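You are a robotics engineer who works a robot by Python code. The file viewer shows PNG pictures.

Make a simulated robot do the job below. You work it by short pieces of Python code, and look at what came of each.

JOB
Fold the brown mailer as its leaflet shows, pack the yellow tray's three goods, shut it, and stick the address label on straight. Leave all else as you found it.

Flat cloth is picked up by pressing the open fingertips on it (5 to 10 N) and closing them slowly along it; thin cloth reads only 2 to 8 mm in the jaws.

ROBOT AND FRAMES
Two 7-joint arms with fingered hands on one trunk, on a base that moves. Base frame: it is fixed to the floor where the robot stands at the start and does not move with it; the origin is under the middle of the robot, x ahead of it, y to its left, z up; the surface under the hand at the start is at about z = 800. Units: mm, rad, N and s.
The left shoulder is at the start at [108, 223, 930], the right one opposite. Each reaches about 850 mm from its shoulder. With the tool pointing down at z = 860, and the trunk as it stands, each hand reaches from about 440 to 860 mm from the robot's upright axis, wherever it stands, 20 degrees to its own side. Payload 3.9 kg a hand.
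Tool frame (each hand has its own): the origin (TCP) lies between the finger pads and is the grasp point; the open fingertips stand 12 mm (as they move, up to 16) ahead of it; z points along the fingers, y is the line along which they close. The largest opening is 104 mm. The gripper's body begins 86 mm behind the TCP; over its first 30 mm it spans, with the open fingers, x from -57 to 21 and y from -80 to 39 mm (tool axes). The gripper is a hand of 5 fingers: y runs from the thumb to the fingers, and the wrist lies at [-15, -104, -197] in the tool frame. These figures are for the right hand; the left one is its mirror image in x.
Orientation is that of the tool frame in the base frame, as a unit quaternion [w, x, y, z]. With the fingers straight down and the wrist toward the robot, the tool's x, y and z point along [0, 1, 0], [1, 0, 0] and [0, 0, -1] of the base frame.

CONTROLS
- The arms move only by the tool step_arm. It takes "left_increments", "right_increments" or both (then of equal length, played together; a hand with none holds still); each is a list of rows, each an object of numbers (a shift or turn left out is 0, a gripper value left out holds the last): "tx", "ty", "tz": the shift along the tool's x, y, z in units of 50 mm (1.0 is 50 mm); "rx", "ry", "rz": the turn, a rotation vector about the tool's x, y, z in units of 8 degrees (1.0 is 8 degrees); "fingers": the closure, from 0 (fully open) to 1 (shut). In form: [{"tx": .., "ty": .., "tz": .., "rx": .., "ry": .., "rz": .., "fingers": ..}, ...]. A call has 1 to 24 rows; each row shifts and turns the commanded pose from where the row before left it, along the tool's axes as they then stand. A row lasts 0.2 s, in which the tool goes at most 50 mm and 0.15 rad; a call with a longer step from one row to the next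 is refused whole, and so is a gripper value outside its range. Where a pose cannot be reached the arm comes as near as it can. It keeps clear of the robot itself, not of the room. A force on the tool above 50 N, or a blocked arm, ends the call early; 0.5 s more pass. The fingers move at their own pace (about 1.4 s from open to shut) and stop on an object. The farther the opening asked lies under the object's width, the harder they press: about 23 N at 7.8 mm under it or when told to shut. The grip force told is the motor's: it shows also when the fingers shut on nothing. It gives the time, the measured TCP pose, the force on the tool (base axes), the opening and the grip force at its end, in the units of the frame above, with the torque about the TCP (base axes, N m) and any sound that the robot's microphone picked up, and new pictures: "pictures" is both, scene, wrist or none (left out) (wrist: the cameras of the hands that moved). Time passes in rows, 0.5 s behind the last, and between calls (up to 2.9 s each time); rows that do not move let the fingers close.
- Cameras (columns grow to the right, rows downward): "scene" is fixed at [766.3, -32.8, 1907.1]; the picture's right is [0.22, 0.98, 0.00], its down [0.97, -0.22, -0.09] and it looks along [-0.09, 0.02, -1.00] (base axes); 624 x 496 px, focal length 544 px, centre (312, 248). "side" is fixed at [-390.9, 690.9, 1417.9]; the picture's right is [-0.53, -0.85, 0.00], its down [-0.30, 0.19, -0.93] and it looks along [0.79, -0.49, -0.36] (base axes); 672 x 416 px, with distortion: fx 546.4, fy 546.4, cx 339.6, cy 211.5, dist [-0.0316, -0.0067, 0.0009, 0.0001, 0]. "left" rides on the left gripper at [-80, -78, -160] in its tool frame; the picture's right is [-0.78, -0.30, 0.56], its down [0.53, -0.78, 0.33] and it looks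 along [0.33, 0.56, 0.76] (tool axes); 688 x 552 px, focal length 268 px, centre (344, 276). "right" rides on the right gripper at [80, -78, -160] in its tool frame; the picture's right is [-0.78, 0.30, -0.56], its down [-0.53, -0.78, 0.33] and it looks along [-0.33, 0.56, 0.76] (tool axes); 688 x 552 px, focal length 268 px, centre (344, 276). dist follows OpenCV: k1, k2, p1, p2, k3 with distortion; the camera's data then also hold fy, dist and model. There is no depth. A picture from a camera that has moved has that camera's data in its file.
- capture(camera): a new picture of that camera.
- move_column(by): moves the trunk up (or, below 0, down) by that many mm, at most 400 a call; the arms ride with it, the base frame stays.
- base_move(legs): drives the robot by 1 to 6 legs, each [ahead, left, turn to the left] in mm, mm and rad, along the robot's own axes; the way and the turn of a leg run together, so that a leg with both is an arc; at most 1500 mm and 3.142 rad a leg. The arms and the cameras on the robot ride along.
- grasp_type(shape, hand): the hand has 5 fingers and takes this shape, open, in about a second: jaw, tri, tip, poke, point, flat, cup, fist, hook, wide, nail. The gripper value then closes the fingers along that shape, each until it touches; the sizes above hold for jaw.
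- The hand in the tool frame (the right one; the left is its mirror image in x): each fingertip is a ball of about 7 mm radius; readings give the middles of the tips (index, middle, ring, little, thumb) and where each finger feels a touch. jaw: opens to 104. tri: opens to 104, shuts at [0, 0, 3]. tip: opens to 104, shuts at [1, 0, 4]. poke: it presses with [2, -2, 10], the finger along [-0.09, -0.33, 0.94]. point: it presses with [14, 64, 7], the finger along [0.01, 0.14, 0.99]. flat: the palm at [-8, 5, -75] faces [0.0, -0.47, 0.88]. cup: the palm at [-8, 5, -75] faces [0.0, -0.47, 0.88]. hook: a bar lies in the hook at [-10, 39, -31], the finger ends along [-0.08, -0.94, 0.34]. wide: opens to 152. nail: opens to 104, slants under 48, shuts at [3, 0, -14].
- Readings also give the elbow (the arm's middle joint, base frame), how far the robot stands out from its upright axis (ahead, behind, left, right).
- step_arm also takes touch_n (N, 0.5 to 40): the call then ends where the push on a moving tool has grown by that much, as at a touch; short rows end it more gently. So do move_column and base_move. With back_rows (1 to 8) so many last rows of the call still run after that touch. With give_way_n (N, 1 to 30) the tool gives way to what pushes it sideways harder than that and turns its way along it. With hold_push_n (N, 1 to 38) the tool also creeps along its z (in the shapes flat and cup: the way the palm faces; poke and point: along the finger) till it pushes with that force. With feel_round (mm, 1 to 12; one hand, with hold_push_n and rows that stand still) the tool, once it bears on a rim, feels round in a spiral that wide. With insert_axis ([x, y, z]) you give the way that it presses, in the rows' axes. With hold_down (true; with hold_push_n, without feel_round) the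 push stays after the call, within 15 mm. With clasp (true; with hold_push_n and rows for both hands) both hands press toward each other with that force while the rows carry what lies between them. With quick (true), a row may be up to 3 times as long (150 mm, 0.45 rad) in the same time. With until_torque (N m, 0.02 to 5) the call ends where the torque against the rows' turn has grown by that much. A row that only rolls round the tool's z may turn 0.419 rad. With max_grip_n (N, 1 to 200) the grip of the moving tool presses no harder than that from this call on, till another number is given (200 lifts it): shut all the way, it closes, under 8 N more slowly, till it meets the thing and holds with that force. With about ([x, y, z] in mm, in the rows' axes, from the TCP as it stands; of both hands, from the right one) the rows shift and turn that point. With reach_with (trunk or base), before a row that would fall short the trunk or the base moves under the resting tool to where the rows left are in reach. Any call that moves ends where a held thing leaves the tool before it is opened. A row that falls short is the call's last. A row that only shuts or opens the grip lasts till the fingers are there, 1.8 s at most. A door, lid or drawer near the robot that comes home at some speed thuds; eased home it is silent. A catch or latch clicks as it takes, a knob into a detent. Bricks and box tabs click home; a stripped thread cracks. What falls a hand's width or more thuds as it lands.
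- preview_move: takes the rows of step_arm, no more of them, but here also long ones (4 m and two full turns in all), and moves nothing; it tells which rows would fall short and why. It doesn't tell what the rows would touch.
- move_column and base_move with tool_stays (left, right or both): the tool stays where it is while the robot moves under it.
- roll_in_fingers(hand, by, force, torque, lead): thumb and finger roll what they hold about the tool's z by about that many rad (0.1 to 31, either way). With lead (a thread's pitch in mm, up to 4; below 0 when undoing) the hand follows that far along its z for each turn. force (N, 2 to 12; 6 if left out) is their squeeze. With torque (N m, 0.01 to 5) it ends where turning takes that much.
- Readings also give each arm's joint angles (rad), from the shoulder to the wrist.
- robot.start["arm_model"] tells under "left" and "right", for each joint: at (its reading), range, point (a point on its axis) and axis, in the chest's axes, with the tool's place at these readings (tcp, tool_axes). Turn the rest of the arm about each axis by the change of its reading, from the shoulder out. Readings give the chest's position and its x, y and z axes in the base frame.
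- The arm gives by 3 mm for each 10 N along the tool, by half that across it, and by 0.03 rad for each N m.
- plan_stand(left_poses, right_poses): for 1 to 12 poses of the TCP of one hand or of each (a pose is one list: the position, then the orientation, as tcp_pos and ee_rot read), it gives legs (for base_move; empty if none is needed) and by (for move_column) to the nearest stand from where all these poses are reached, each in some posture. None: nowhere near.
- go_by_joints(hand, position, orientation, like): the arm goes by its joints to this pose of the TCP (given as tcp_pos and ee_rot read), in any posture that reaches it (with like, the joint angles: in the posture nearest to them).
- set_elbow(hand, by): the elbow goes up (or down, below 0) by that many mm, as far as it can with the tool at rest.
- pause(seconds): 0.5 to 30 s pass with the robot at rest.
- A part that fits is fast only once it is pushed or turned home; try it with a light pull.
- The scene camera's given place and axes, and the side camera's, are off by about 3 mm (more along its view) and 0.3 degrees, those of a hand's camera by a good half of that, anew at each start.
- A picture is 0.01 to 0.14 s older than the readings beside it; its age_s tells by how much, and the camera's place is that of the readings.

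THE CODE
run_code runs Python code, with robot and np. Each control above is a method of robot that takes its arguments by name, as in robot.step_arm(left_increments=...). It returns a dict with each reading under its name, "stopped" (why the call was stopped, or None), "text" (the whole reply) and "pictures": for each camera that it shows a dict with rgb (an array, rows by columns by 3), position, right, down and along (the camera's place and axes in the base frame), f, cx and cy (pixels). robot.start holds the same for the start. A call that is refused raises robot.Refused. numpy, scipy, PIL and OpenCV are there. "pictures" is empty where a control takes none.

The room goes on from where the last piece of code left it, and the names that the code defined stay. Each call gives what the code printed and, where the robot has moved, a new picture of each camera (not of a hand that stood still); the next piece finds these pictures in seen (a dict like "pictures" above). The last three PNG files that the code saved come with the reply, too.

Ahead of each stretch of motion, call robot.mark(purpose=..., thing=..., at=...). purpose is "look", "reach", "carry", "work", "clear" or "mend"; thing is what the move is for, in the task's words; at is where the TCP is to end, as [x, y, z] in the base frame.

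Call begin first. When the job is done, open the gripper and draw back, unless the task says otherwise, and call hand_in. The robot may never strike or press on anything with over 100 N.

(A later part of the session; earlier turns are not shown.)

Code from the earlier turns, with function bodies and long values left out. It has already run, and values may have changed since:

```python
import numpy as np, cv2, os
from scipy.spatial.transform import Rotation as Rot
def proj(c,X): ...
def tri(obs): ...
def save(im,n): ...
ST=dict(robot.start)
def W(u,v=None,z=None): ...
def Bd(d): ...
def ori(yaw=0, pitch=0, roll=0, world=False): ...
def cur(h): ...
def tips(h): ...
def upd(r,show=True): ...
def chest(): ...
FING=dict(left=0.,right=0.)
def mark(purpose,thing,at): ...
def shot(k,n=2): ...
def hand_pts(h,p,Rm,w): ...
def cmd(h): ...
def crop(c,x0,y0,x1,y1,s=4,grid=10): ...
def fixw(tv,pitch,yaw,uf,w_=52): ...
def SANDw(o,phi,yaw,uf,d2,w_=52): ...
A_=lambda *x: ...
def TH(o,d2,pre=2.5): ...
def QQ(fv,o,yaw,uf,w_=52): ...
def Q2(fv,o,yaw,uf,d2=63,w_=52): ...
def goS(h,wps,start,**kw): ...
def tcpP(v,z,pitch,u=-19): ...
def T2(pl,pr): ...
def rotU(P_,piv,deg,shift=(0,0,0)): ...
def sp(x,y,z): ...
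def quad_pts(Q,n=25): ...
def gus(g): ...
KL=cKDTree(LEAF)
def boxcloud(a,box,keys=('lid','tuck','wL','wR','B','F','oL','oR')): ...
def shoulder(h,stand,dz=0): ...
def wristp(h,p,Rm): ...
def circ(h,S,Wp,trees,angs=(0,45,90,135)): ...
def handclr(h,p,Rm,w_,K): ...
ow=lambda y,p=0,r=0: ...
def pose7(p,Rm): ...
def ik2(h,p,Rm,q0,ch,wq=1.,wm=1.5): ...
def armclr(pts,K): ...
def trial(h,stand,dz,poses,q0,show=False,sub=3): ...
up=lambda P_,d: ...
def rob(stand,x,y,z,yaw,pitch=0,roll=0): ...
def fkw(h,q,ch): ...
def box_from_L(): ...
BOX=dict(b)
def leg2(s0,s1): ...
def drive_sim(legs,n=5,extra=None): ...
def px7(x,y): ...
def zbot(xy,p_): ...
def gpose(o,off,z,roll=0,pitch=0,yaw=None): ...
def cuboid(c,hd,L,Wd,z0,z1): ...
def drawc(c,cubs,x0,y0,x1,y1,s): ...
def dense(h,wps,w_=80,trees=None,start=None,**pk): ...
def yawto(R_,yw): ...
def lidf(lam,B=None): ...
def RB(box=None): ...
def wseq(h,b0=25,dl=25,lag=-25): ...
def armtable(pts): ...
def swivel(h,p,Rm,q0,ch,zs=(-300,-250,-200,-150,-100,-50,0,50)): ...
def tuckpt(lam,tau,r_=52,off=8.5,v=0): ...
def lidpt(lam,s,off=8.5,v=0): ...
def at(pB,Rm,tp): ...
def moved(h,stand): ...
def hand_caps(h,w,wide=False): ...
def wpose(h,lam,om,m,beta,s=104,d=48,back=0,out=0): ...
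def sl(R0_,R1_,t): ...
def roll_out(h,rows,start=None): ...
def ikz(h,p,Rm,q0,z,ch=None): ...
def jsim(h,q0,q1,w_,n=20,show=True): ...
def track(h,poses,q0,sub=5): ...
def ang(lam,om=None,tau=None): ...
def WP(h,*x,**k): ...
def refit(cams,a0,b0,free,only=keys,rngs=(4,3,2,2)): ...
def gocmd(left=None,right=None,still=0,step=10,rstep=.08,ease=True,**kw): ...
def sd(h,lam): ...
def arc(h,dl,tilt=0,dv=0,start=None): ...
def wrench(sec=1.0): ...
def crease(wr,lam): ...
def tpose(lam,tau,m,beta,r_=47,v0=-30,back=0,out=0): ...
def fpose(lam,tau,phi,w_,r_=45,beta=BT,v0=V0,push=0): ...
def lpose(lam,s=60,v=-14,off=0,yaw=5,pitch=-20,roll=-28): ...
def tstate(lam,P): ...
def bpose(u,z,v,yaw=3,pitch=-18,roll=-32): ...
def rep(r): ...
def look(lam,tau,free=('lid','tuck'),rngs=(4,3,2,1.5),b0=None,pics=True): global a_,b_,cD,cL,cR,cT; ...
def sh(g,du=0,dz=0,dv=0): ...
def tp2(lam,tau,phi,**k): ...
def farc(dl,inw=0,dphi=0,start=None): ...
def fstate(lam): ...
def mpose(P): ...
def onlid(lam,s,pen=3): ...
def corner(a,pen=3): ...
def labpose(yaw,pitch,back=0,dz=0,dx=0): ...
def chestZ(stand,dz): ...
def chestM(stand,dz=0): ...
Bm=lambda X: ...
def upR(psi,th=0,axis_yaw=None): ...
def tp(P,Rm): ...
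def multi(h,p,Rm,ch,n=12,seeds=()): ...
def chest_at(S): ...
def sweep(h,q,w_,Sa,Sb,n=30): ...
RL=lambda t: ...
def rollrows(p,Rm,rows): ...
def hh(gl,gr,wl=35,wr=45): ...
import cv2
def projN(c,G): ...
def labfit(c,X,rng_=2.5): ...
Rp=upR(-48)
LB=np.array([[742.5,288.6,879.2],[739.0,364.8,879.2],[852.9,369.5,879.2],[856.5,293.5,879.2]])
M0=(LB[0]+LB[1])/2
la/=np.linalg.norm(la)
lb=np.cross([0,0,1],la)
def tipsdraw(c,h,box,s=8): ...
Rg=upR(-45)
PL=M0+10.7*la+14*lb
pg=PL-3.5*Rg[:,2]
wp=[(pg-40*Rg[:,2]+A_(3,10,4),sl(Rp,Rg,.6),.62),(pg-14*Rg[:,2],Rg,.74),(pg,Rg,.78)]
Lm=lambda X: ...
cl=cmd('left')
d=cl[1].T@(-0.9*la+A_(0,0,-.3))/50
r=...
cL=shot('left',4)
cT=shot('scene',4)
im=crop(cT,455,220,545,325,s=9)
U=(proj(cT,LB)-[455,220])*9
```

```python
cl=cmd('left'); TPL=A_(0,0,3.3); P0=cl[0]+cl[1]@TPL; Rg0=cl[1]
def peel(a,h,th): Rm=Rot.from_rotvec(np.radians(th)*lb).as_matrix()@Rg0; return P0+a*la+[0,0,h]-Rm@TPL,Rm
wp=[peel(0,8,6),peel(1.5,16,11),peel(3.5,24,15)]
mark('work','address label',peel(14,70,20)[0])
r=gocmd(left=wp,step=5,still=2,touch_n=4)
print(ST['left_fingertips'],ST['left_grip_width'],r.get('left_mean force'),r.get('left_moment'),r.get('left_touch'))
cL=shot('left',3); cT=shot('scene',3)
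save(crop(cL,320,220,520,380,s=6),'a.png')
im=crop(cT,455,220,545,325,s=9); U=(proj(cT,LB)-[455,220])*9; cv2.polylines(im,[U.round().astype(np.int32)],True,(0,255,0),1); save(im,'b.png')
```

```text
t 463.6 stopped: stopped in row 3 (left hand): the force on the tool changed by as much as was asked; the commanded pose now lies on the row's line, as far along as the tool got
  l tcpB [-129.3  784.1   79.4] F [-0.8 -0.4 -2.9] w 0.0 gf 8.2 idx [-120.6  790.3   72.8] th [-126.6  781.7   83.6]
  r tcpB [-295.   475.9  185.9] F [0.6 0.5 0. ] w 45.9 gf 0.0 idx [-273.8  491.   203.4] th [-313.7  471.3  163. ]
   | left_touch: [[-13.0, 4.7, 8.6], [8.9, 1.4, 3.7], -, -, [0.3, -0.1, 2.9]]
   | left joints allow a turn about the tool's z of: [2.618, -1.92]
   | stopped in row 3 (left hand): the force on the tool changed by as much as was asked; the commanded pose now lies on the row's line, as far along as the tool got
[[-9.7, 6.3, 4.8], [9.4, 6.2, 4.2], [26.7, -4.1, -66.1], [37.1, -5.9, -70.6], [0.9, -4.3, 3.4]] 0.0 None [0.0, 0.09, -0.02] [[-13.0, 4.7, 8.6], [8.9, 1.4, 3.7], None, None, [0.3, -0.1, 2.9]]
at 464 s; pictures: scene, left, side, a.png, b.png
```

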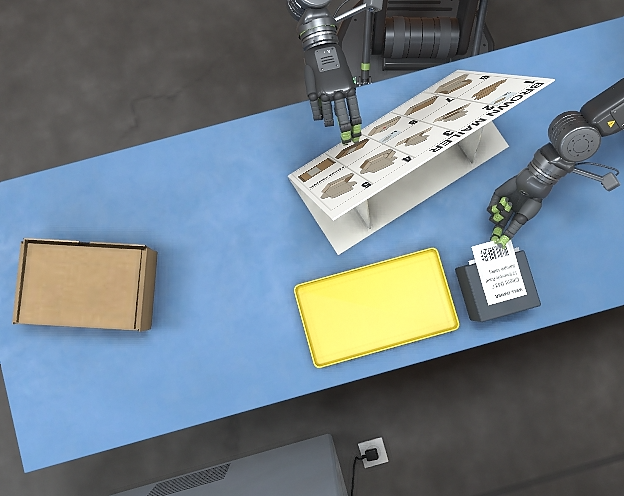

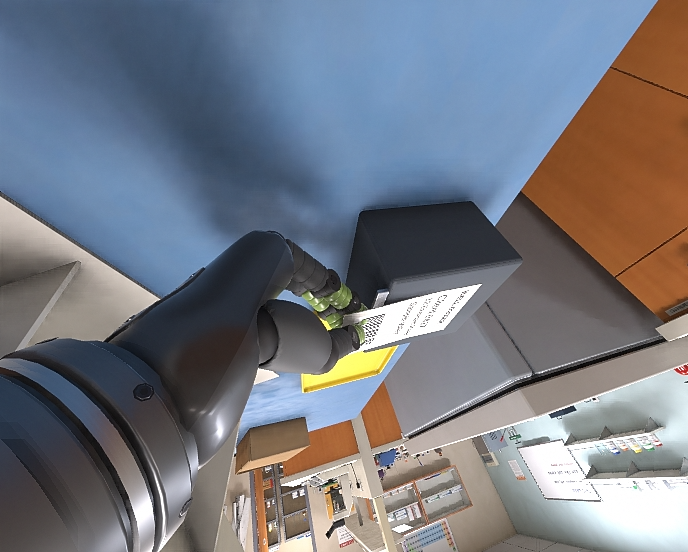

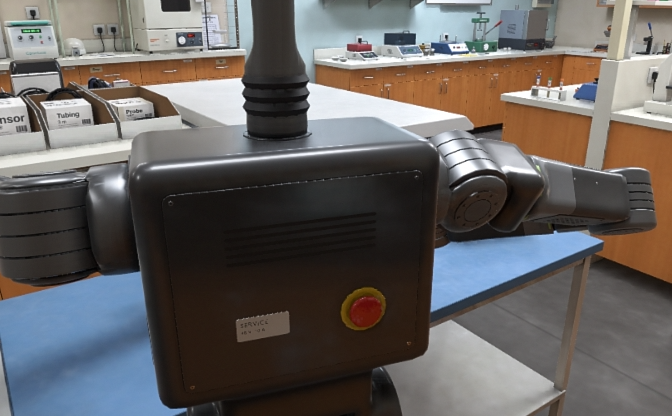

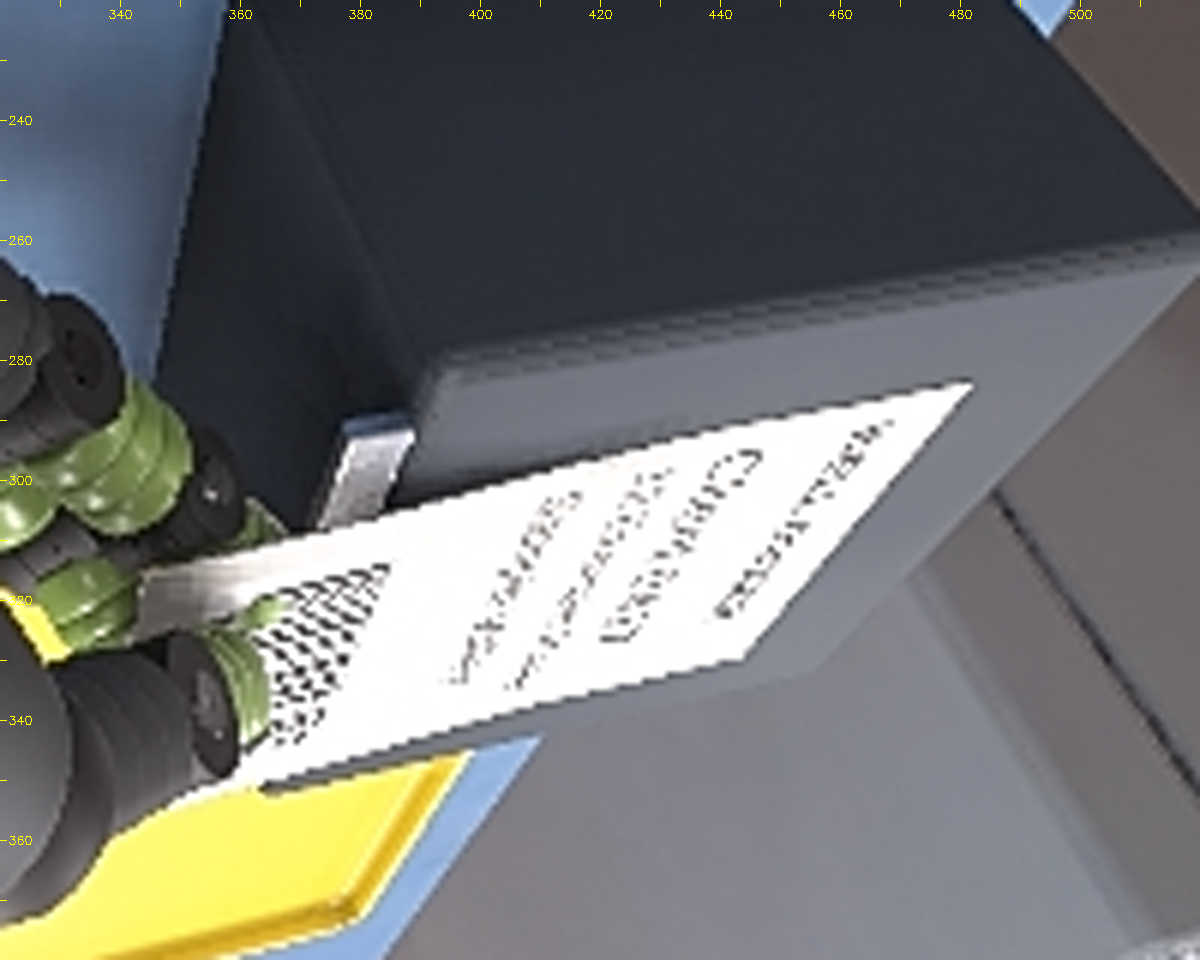

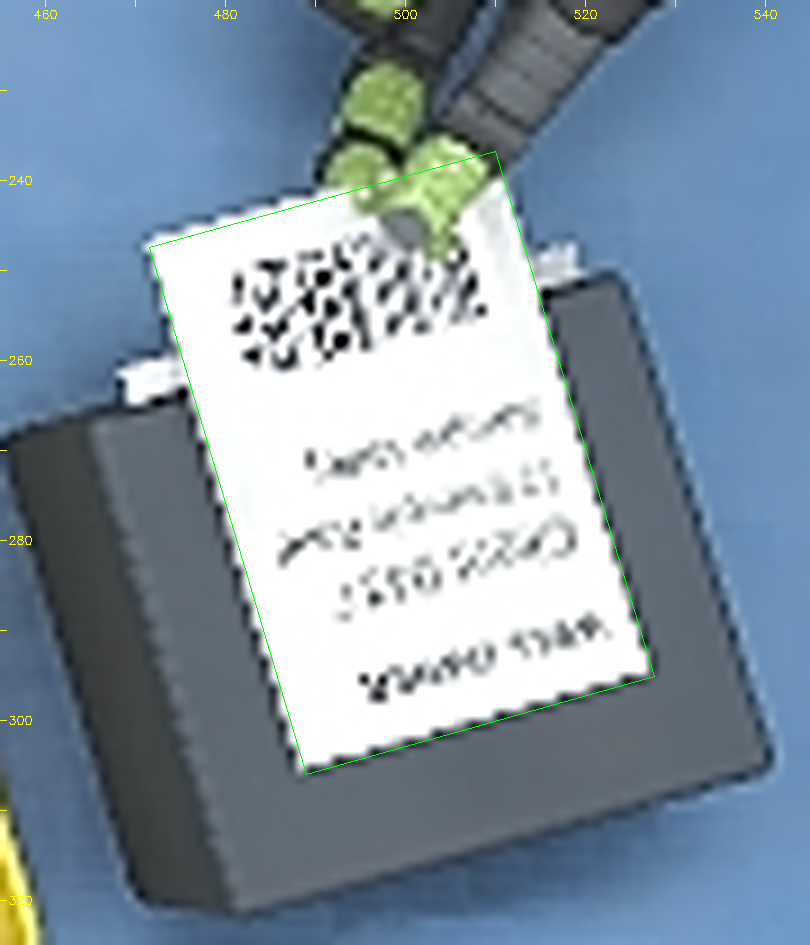

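```python
print(Lm(tips('left')).round(1), Lm(cmd('left')[0]+cmd('left')[1]@TPL).round(1),Lm(P0).round(1))
wp=[peel(-3,1.5,3),peel(-4,8,7),peel(-3,16,11),peel(-1,24,15)]
r=gocmd(left=wp,step=4.5,still=2,touch_n=5)
print(ST['left_fingertips'],ST['left_grip_width'],r.get('left_mean force'),r.get('left_moment'),r.get('left_touch'))
print(Lm(tips('left')).round(1))
cL=shot('left',3); cT=shot('scene',3)
save(crop(cL,320,220,520,380,s=6),'a.png')
im=crop(cT,455,220,545,325,s=9); U=(proj(cT,LB)-[455,220])*9; cv2.polylines(im,[U.round().astype(np.int32)],True,(0,255,0),1); save(im,'b.png')
```

```text
[[ 17.7  19.5  -6. ]
 [  3.3   7.   -5.5]
 [-56.8  46.7   7. ]
 [-67.4  42.9   9.1]
 [  9.3  13.3   4.8]] [[ 9.9 15.2  1. ]] [[ 9.8 14.3 -0.4]]
t 464.8 stopped: stopped in row 3 (left hand): the force on the tool changed by as much as was asked; the commanded pose now lies on the row's line, as far along as the tool got
  l tcpB [-130.9  784.7   80.6] F [ 0.5  0.1 -0.2] w 0.0 gf 7.8 idx [-124.3  789.7   76.4] th [-127.3  784.1   86.2]
  r tcpB [-294.9  476.4  185.9] F [ 0.  -0.4 -0.1] w 45.9 gf 0.1 idx [-273.6  491.4  203.4] th [-313.5  471.7  163. ]
   | left_touch: [[-7.6, -0.3, 4.5], [7.6, 1.0, 1.3], -, -, [-0.8, 0.2, 2.5]]
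   | left joints allow a turn about the tool's z of: [2.793, -1.92]
   | stopped in row 3 (left hand): the force on the tool changed by as much as was asked; the commanded pose now lies on the row's line, as far along as the tool got
[[-7.7, 3.8, 3.6], [9.4, 5.6, 4.1], [26.7, -4.1, -66.1], [37.1, -5.9, -70.6], [-0.9, -5.8, 3.2]] 0.0 None [0.0, 0.0, -0.04] [[-7.6, -0.3, 4.5], [7.6, 1.0, 1.3], None, None, [-0.8, 0.2, 2.5]]
[[ 14.   20.1  -2.4]
 [  1.8   8.1  -3.6]
 [-58.1  47.4   9.8]
 [-68.7  43.6  12.2]
 [  9.4  15.7   7.4]]
at 465 s; pictures: scene, left, side, a.png, b.png
```

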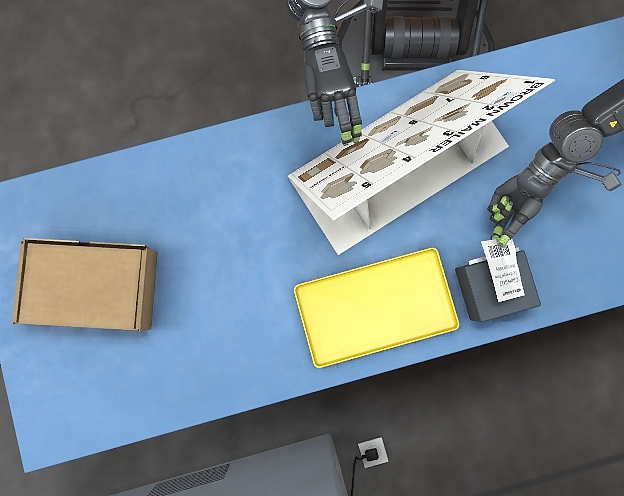

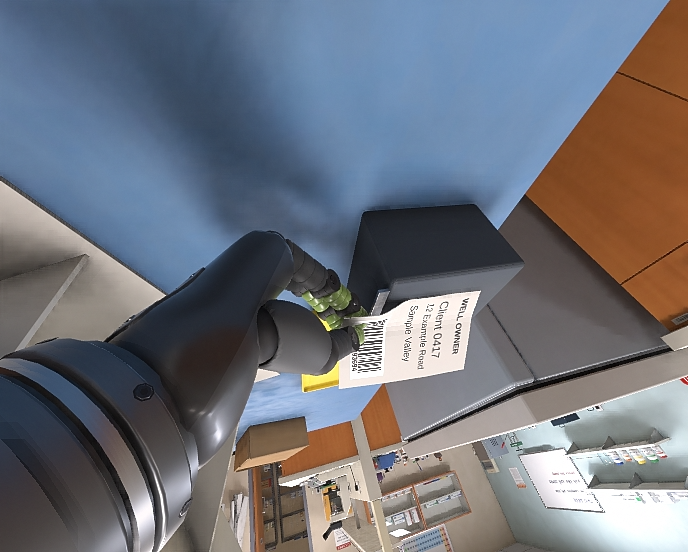

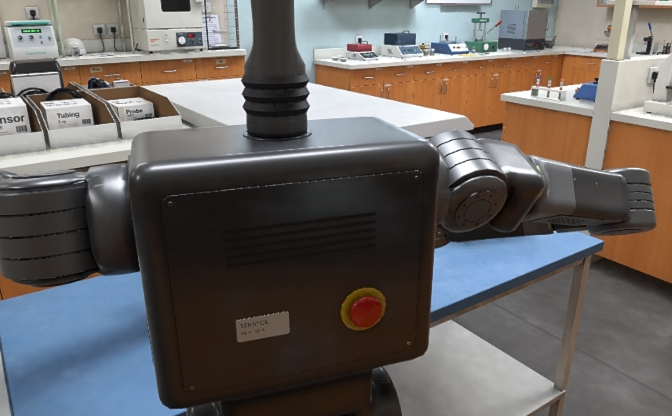

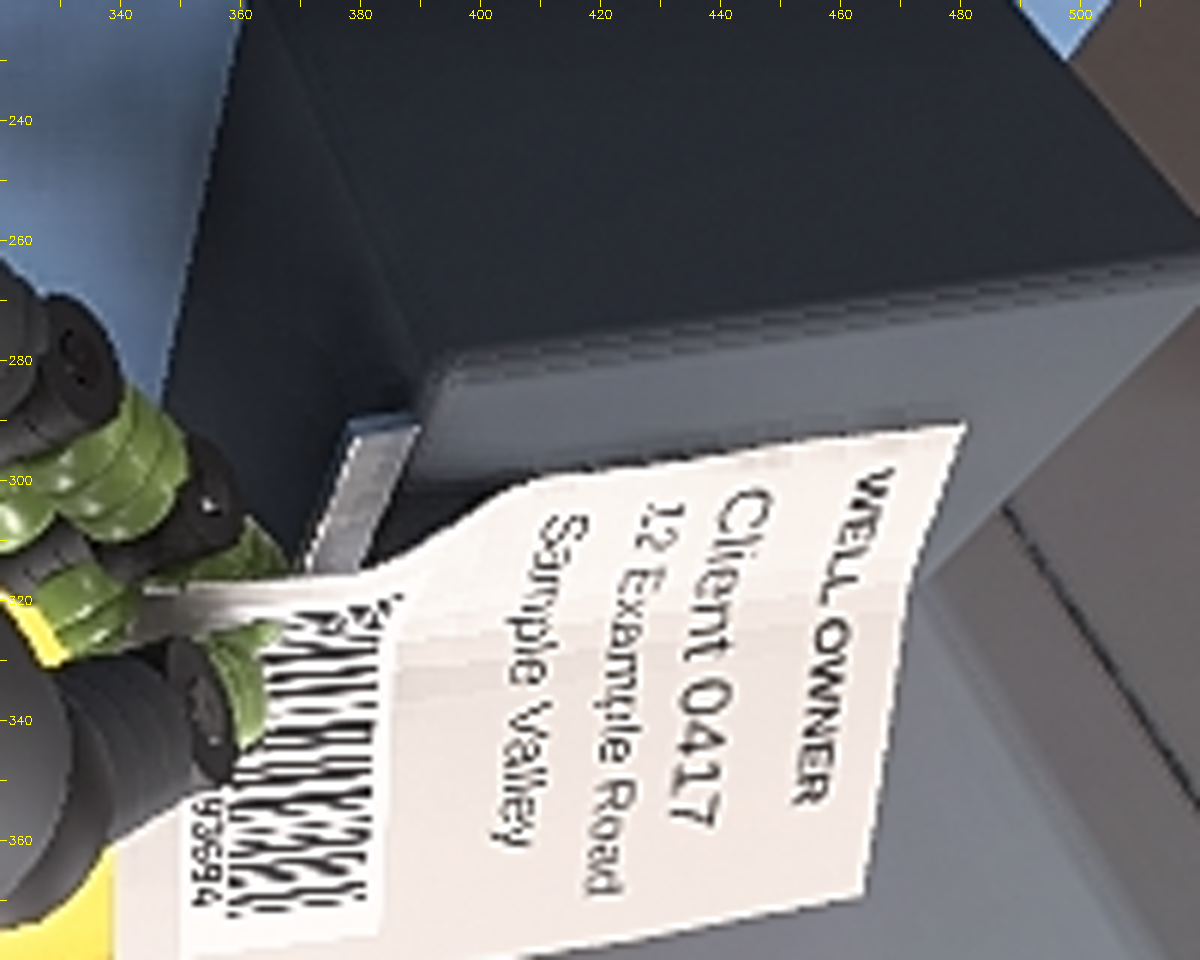

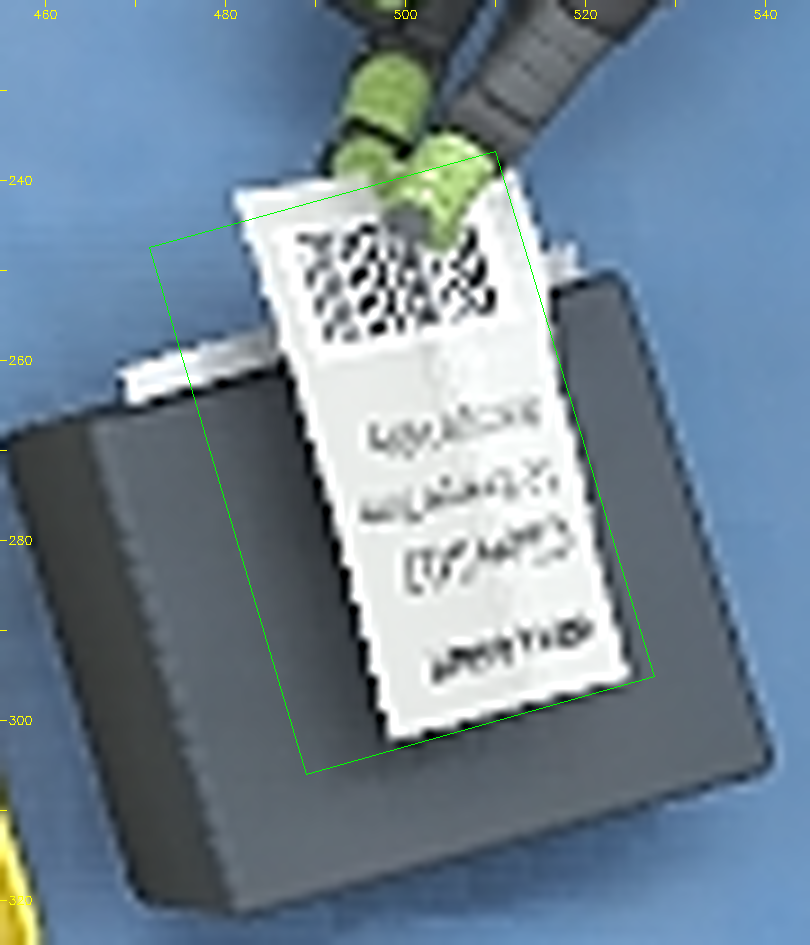

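```python
wp=[peel(-4,14,6),(peel(-4,50,8)[0]+A_(0,14,0),peel(0,0,8)[1])]
mark('carry','address label',wp[-1][0])
r=gocmd(left=wp,step=11,still=0)
print(ST['left_fingertips'],ST['left_grip_width'],r.get('left_touch'))
cL=shot('left',3); cT=shot('scene',3)
save(crop(cL,310,240,520,410,s=5),'a.png')
save(crop(cT,455,210,565,325,s=8),'b.png')
```

```text
t 467.0 stopped: None
  l tcpB [-139.6  795.3  128.3] F [ 0.3 -0.2 -0.3] w 0.0 gf 5.4 idx [-132.6  800.9  122. ] th [-135.6  794.8  133.6]
  r tcpB [-295.1  476.   186. ] F [ 0.1  0.2 -0.2] w 45.9 gf 0.1 idx [-273.8  491.1  203.5] th [-313.7  471.4  163.1]
   | left_touch: [[-7.6, -0.2, 4.0], [7.1, 1.9, 0.5], -, -, [-1.8, -0.6, 3.4]]
   | left joints allow a turn about the tool's z of: [2.967, -5.061]
[[-8.9, 5.0, 4.0], [7.4, 5.9, 3.2], [26.7, -4.1, -66.1], [37.1, -5.9, -70.6], [-0.9, -5.8, 3.2]] 0.0 [[-7.6, -0.2, 4.0], [7.1, 1.9, 0.5], None, None, [-1.8, -0.6, 3.4]]
at 467 s; pictures: scene, left, side, a.png, b.png
```

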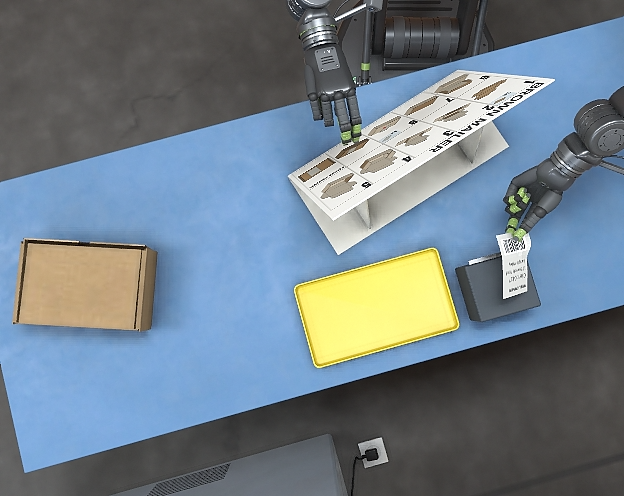

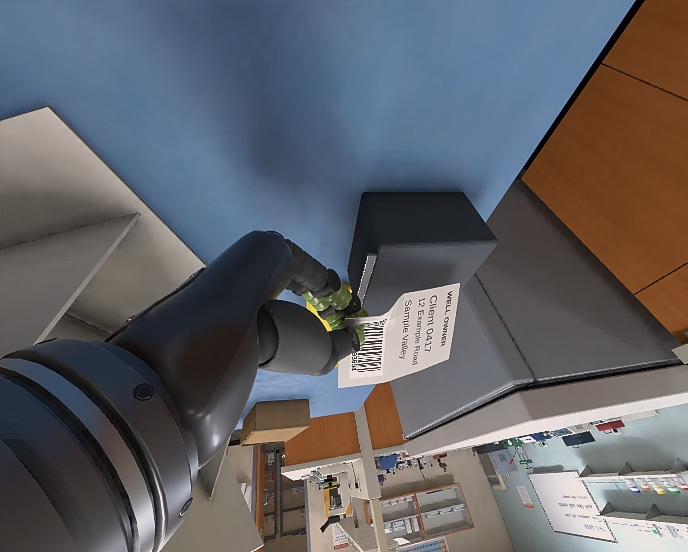

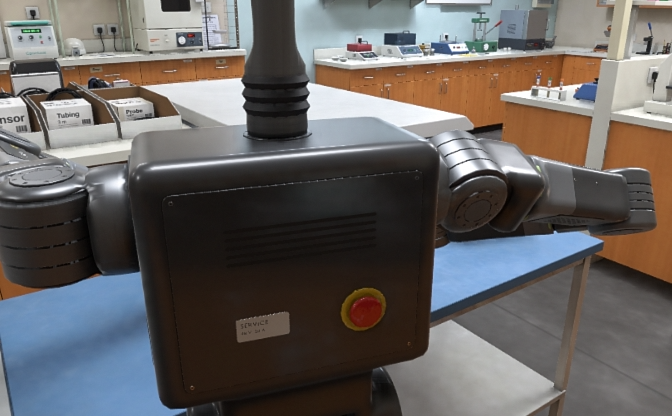

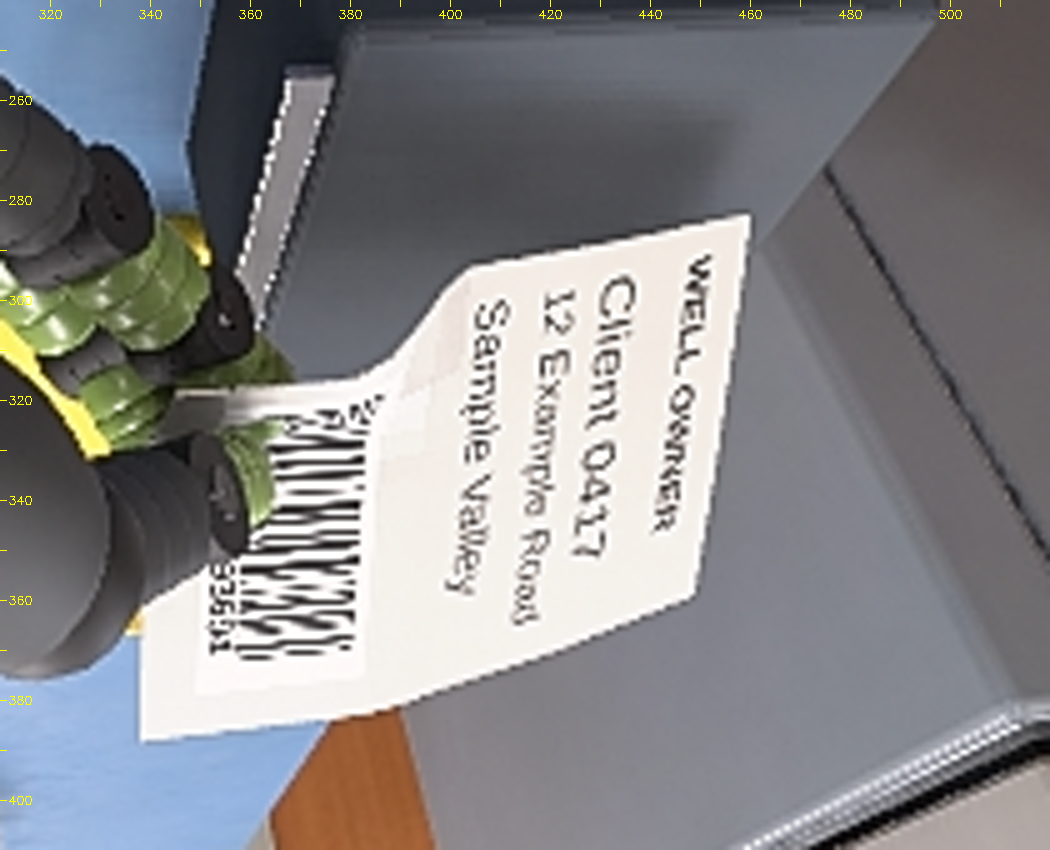

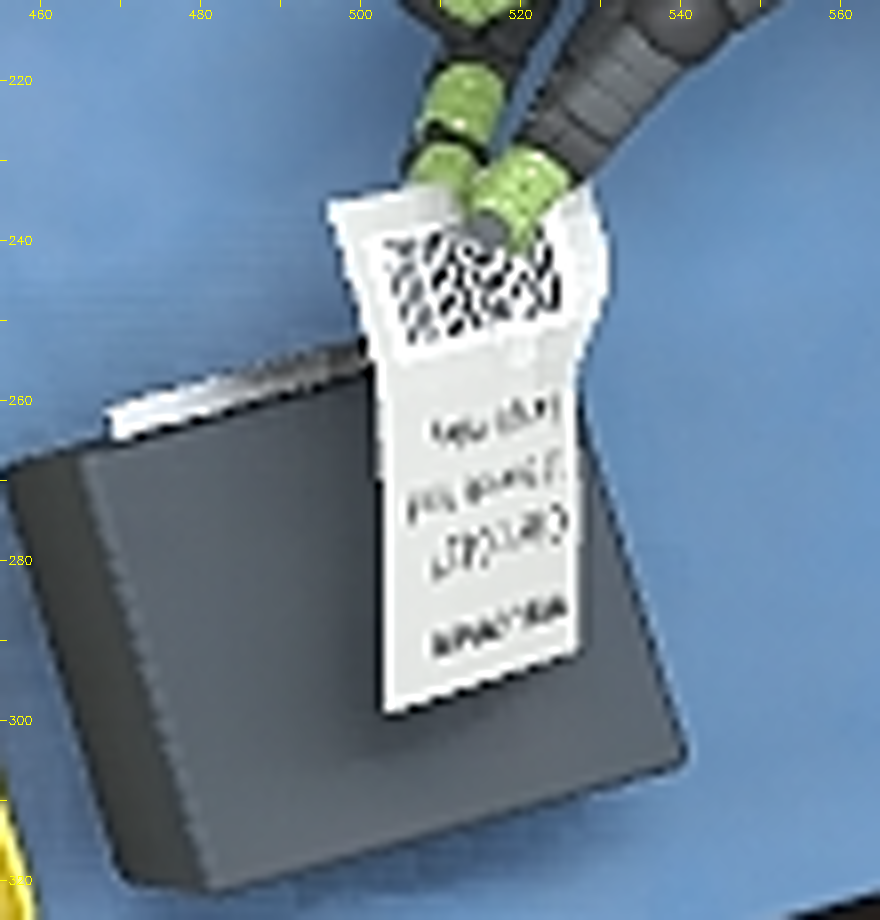

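```python
oL_=[(338.2,388.4),(344,318),(460.2,282.6),(449.2,359.2),(404,293.4),(388,382)]
oT_=[(496,235.4),(528.5,232.5),(527.5,291.5),(503,299.4),(527.3,257),(502.3,258)]
XX=[]
for a,b in zip(oL_,oT_):
    X,res=tri([(cL,*a),(cT,*b)]); XX.append(X); print(Lm(X).round(1),res)
XX=np.array(XX); print('far edge',np.linalg.norm(XX[2]-XX[3]).round(1),'right edge',np.linalg.norm(XX[0]-XX[3]).round(1),'left',np.linalg.norm(XX[1]-XX[2]).round(1),'diag',np.linalg.norm(XX[0]-XX[2]).round(1))
print(Lm(cur('left')[0]+cur('left')[1]@TPL).round(1))
def planeof(P_):
    m=P_.mean(0); n=np.linalg.svd(P_-m)[2][2]; return m,n*np.sign(n[2])
for idx in([0,2,3],[2,3,4,5],[0,4,5]):
    m,n=planeof(XX[idx]); print(idx,'normal',(np.array([n@la,n@lb,n[2]])).round(2),((XX-m)@n).round(1),'pinch',((cur('left')[0]+cur('left')[1]@TPL-m)@n).round(1))
```

```text
[[ -6.7 -15.7  79.7]] [array([-1.9,  0.3]), array([0.4, 0.8])]
[[-1.2 51.  53.9]] [array([ 4.2, -0.5]), array([-0.7, -1.4])]
[[105.7  32.3  19.5]] [array([-0.3,  0. ]), array([0.2, 0.1])]
[[104.2 -30.3  63.3]] [array([-1.2,  0. ]), array([0.5, 0.4])]
[[44.8 44.9 34.5]] [array([-1.3,  0.1]), array([0.4, 0.4])]
[[ 34.4 -16.2  79.8]] [array([-2.3,  0.2]), array([0.7, 0.9])]
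far edge 76.4 right edge 113.0 left 113.8 diag 136.2
[[ 3.5 27.8 49.2]]
[0, 2, 3] normal [0.19 0.56 0.81] [ 0.  17.6  0.   0.   7.3  7.7] pinch 1.7
[2, 3, 4, 5] normal [0.3  0.54 0.79] [-12.2   5.1  -0.2   0.1   0.2  -0.1] pinch -9.8
[0, 4, 5] normal [0.01 0.6  0.8 ] [ -0.   19.1 -19.1 -21.3  -0.   -0. ] pinch 1.4
at 467 s; pictures: none, as the robot has not moved
```

```python
cl=cmd('left'); Pn=cl[0]+cl[1]@TPL; Rn=cur('left')[1]
LT=(XX-cur('left')[0])@cur('left')[1]   # label points in tool frame
Rlev=Rot.from_rotvec(np.radians(35.5)*la).as_matrix()@Rn
Rpl=Rot.from_euler('z',BOX['th']-np.arctan2(la[1],la[0])).as_matrix()@Rlev
print('label pts rel pinch (box axes)',np.array([Bd(Rpl@(x-TPL)) for x in LT]).round(1))
print('wrist',Bd(Rpl@A_(15,-104,-197)).round(),'cam',Bd(Rpl@A_(-80,-78,-160)).round())
N_,X_,R_=hand_pts('left',-Rpl@TPL,Rpl,0); k=(X_[:,2]-R_).argmin(); print('lowest',N_[k],Bd(X_[k]).round(1),R_[k])
N_,X_,R_=hand_pts('left',-Rpl@TPL,Rpl,14); k=(X_[:,2]-R_).argmin(); print('lowest open14',N_[k],Bd(X_[k]).round(1),R_[k])
S1=np.array(ST['robot x, y, heading'],float); qL=np.array(ST['left_joint angles'])
Pc=A_(700,385,1160)
wp=[(A_(735,385,990)-Rn@TPL,Rn),(A_(715,392,1090)-sl(Rn,Rpl,.5)@TPL,sl(Rn,Rpl,.5)),(Pc-Rpl@TPL,Rpl)]
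dense('left',wp,w_=0,trees=(KL,),start=cl,step=26,rstep=.09)
q=qL
for g in wp:
    q,e,pts,m=ik2('left',g[0],g[1],q,chest(),wm=.3); print(q.round(2),pts[3].round())
for S2 in[(135,-200,-.24),(138,-260,-.24),(140,-320,-.24),(100,-260,-.24)]:
    S2=np.array(S2); print(S2,'sweep',sweep('left',q,0,S1,S2),sweep('right',np.array(ST['right_joint angles']),45,S1,S2))
    ch=chest_at(S2); q2=q
    p0,_=fkw('left',q,ch)
    for t in(.3,.6,1): q2,e,pts,m=ik2('left',p0+(W(-47,-6,95)-p0)*t,Rpl,q2,ch,wm=.3)
    print('   L',round(e,1),q2.round(2),pts[3].round(),armclr(pts,KL))
    q3=np.array(ST['right_joint angles']); p0,R0_=fkw('right',q3,ch); Rt=ori(55,25,0)
    for t in(.3,.6,1): q3,e,pts,m=ik2('right',p0+(W(40,-20,85)-p0)*t,sl(R0_,Rt,t),q3,ch,wm=.3)
    print('   R',round(e,1),q3.round(2),pts[3].round(),hh((W(-47,-6,95),Rpl),(W(40,-20,85),Rt),0,45))
```

```text
label pts rel pinch (box axes) [[-10.2 -53.2  -0.4]
 [ -4.7  16.1  17.4]
 [102.1  20.9 -21.5]
 [100.7 -55.5 -22.3]
 [ 41.3  22.4  -2.1]
 [ 30.9 -53.7  -0.6]]
wrist [-128.   37.  179.] cam [-38.  90. 169.]
lowest mid [-7.2 -1.2 -9.6] 7.3
lowest open14 mid [ -8.2   2.8 -15.2] 7.3
rows 12 err 7.4
  tree 0 hand ('wrist', 69) [742. 361. 935.] arm 67 [742. 361. 935.]
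[ 1.79  0.51 -2.22  1.58  0.98 -0.32 -2.02] [ 482.  750. 1268.]
[ 1.99  0.54 -2.07  1.63  1.56 -0.74 -2.74] [ 464.  763. 1325.]
[ 2.01  0.46 -1.81  1.54  1.57 -1.21 -3.  ] [ 465.  737. 1338.]
[ 135.   -200.     -0.24] sweep [ 94 221] [ 58 243]
   L 0.0 [ 1.55 -0.02 -1.99  1.45  1.07 -1.05 -2.41] [ 510.  -91. 1199.] 186
   R 0.0 [ 1.36  0.7  -1.85  1.27 -0.23  0.28  1.61] [ 294. -676. 1154.] ('th', 'thB', 51)
[ 1.38e+02 -2.60e+02 -2.40e-01] sweep [ 94 221] [ 58 243]
   L 0.0 [ 1.56  0.16 -2.    1.67  0.97 -1.07 -2.35] [ 526.  -94. 1202.] 180
   R 0.2 [ 0.92  0.62 -1.13  1.38  1.55 -0.48 -0.57] [ 273. -706. 1053.] ('th', 'thB', 51)
[ 1.4e+02 -3.2e+02 -2.4e-01] sweep [ 94 221] [ 58 243]
   L 0.0 [ 1.56  0.34 -2.01  1.85  0.89 -1.08 -2.34] [ 531.  -94. 1202.] 178
   R 0.0 [ 1.42  0.54 -1.95  1.44  0.14 -0.04  1.36] [ 340. -759. 1162.] ('th', 'thB', 51)
[ 1.0e+02 -2.6e+02 -2.4e-01] sweep [ 93 227] [ 58 243]
   L 0.0 [ 1.56  0.17 -2.    1.55  1.03 -1.   -2.47] [ 489.  -92. 1202.] 202
   R 0.1 [ 1.    0.51 -1.16  1.18  1.71 -0.49 -0.74] [ 267. -684. 1061.] ('th', 'thB', 51)
at 467 s; pictures: scene, side
```

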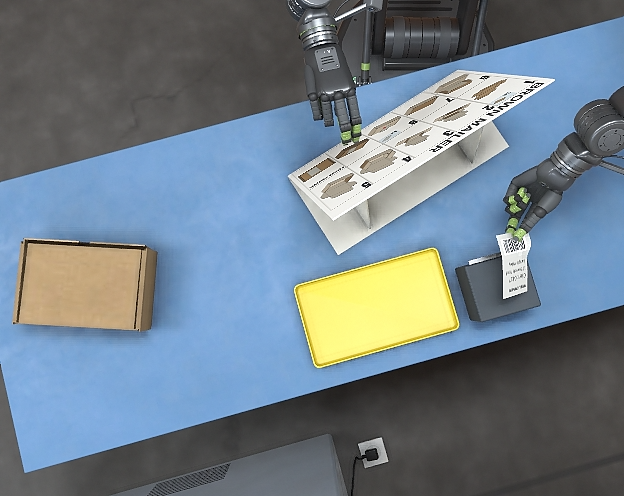

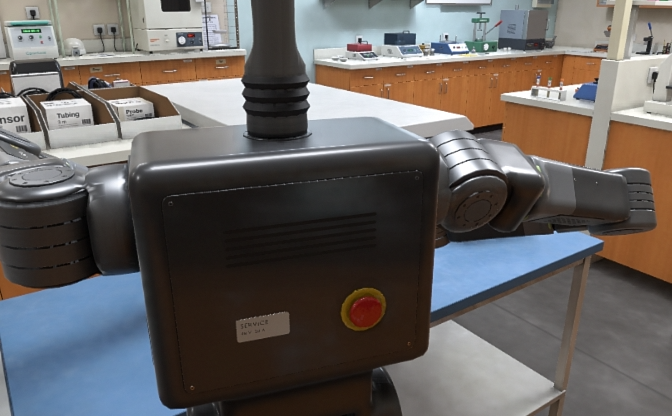

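```python
Rc=sl(Rn,Rpl,.35)
wp=[(A_(737,383,990)-Rn@TPL,sl(Rn,Rpl,.05)),(A_(718,390,1085)-Rc@TPL,sl(Rn,Rpl,.2)),(A_(700,385,1160)-Rc@TPL,Rc)]
dense('left',wp,w_=0,trees=(KL,),start=cl,step=26,rstep=.09); gocmd(left=wp,step=26,rstep=.09,preview=True)
mark('carry','address label',wp[-1][0])
r=gocmd(left=wp,step=26,rstep=.09)
print(ST['left_fingertips'],r.get('left_touch'),np.round(ST['left_joint angles'],2),ST['left_elbow'])
S2=np.array([135,-255,-.24])
for h in('left','right'): print(sweep(h,np.array(ST[h+'_joint angles']),30,S1,S2))
cL=shot('left',3); cT=shot('scene',3)
save(crop(cL,310,240,520,410,s=5),'a.png')
```

```text
rows 11 err 0.0
  tree 0 hand ('wrist', 69) [743. 361. 935.] arm 67 [743. 361. 935.]
11 every row is in reach
t 469.8 stopped: None
  l tcpB [-190.8  812.3  359.8] F [0.4 0.5 0.4] w 0.0 gf 5.7 idx [-183.3  818.5  354.6] th [-186.7  810.2  364.7]
  r tcpB [-295.3  476.2  185.9] F [-0.2  0.1  0.5] w 45.9 gf 0.0 idx [-274.1  491.2  203.4] th [-314.   471.5  163. ]
   | left_touch: [[-8.8, -0.4, 5.5], [5.9, 1.1, 0.7], -, -, [-1.4, -0.2, 3.1]]
   | left joints allow a turn about the tool's z of: [2.269, -4.538]
[[-8.9, 5.0, 4.0], [8.9, 5.2, 3.2], [26.7, -4.1, -66.1], [37.1, -5.9, -70.6], [-0.9, -5.8, 3.2]] [[-8.8, -0.4, 5.5], [5.9, 1.1, 0.7], None, None, [-1.4, -0.2, 3.1]] [ 2.14  0.55 -2.06  1.69  1.66 -0.75 -2.66] [445.4, 772.7, 1361.4]
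[ 73 211]
[ 59 242]
at 470 s; pictures: scene, left, side, a.png
```

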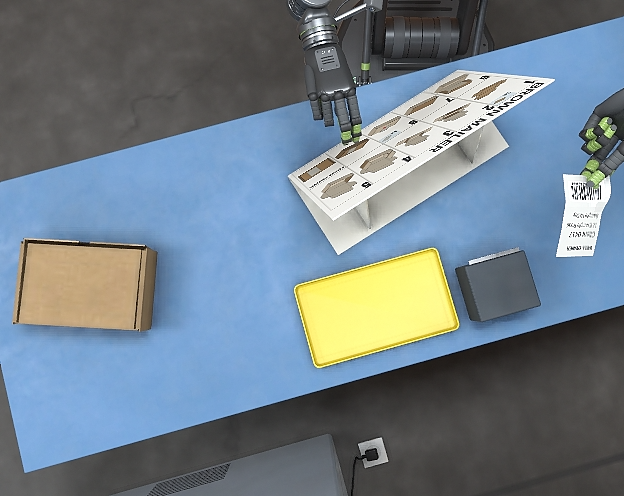

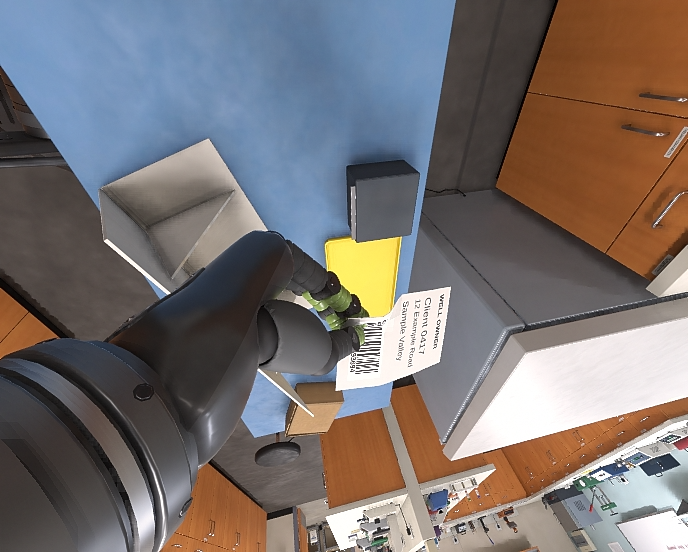

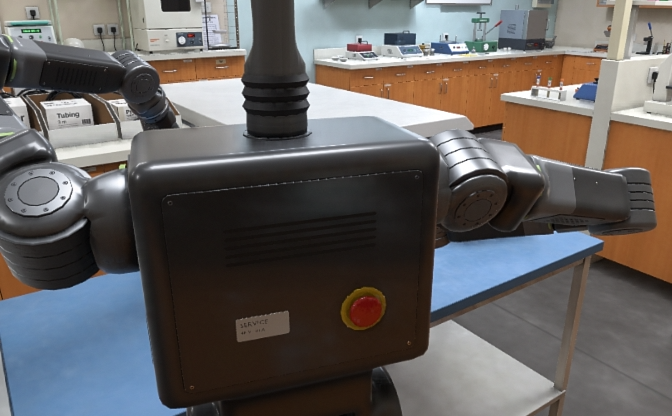

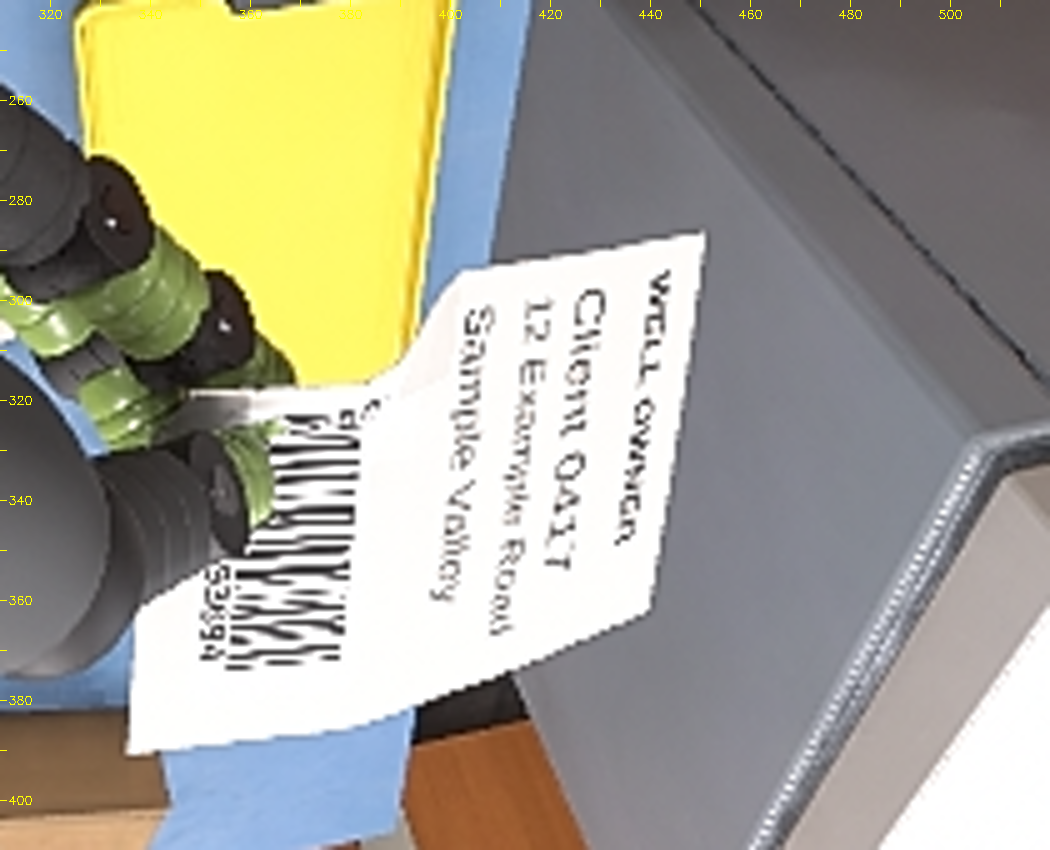

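```python
S1=np.array(ST['robot x, y, heading'],float); S2=np.array([135,-255,-.24])
lg=leg2(S1,S2); print(lg)
mark('carry','address label',cur('left')[0]+np.r_[S2[:2]-S1[:2],0])
r=upd(robot.base_move(legs=[lg])); print(r['stopped'],ST['robot x, y, heading'],cur('left')[0].round(1),r.get('left_touch'))
cT=shot('scene',3); cD=shot('side',3); cR=shot('right',2); cL=shot('left',3)
save(crop(cL,310,240,520,410,s=5),'a.png')
```

```text
[195.68402986054116, -692.5908989763979, -0.010999999999999982]
t 474.4 stopped: None
  l tcpB [ 41.9 125.9 360. ] F [ 0.3 -0.8  0. ] w 0.0 gf 5.7 idx [ 49.5 132.  354.8] th [ 44.5 124.2 365.3]
  r tcpB [ -71.9 -209.6  185.1] F [-0.3 -0.1  0.1] w 45.9 gf 0.1 idx [ -50.3 -194.9  202.5] th [ -90.7 -213.9  162.2]
   | left_touch: [[-6.6, -1.0, 4.0], [5.2, 1.6, -0.1], -, -, [-2.7, -0.5, 1.5]]
None [133.5, -247.7, -0.245] [ 727.2 -336.4 1160.4] [[-6.6, -1.0, 4.0], [5.2, 1.6, -0.1], None, None, [-2.7, -0.5, 1.5]]
at 474 s; pictures: scene, right, left, side, a.png
```

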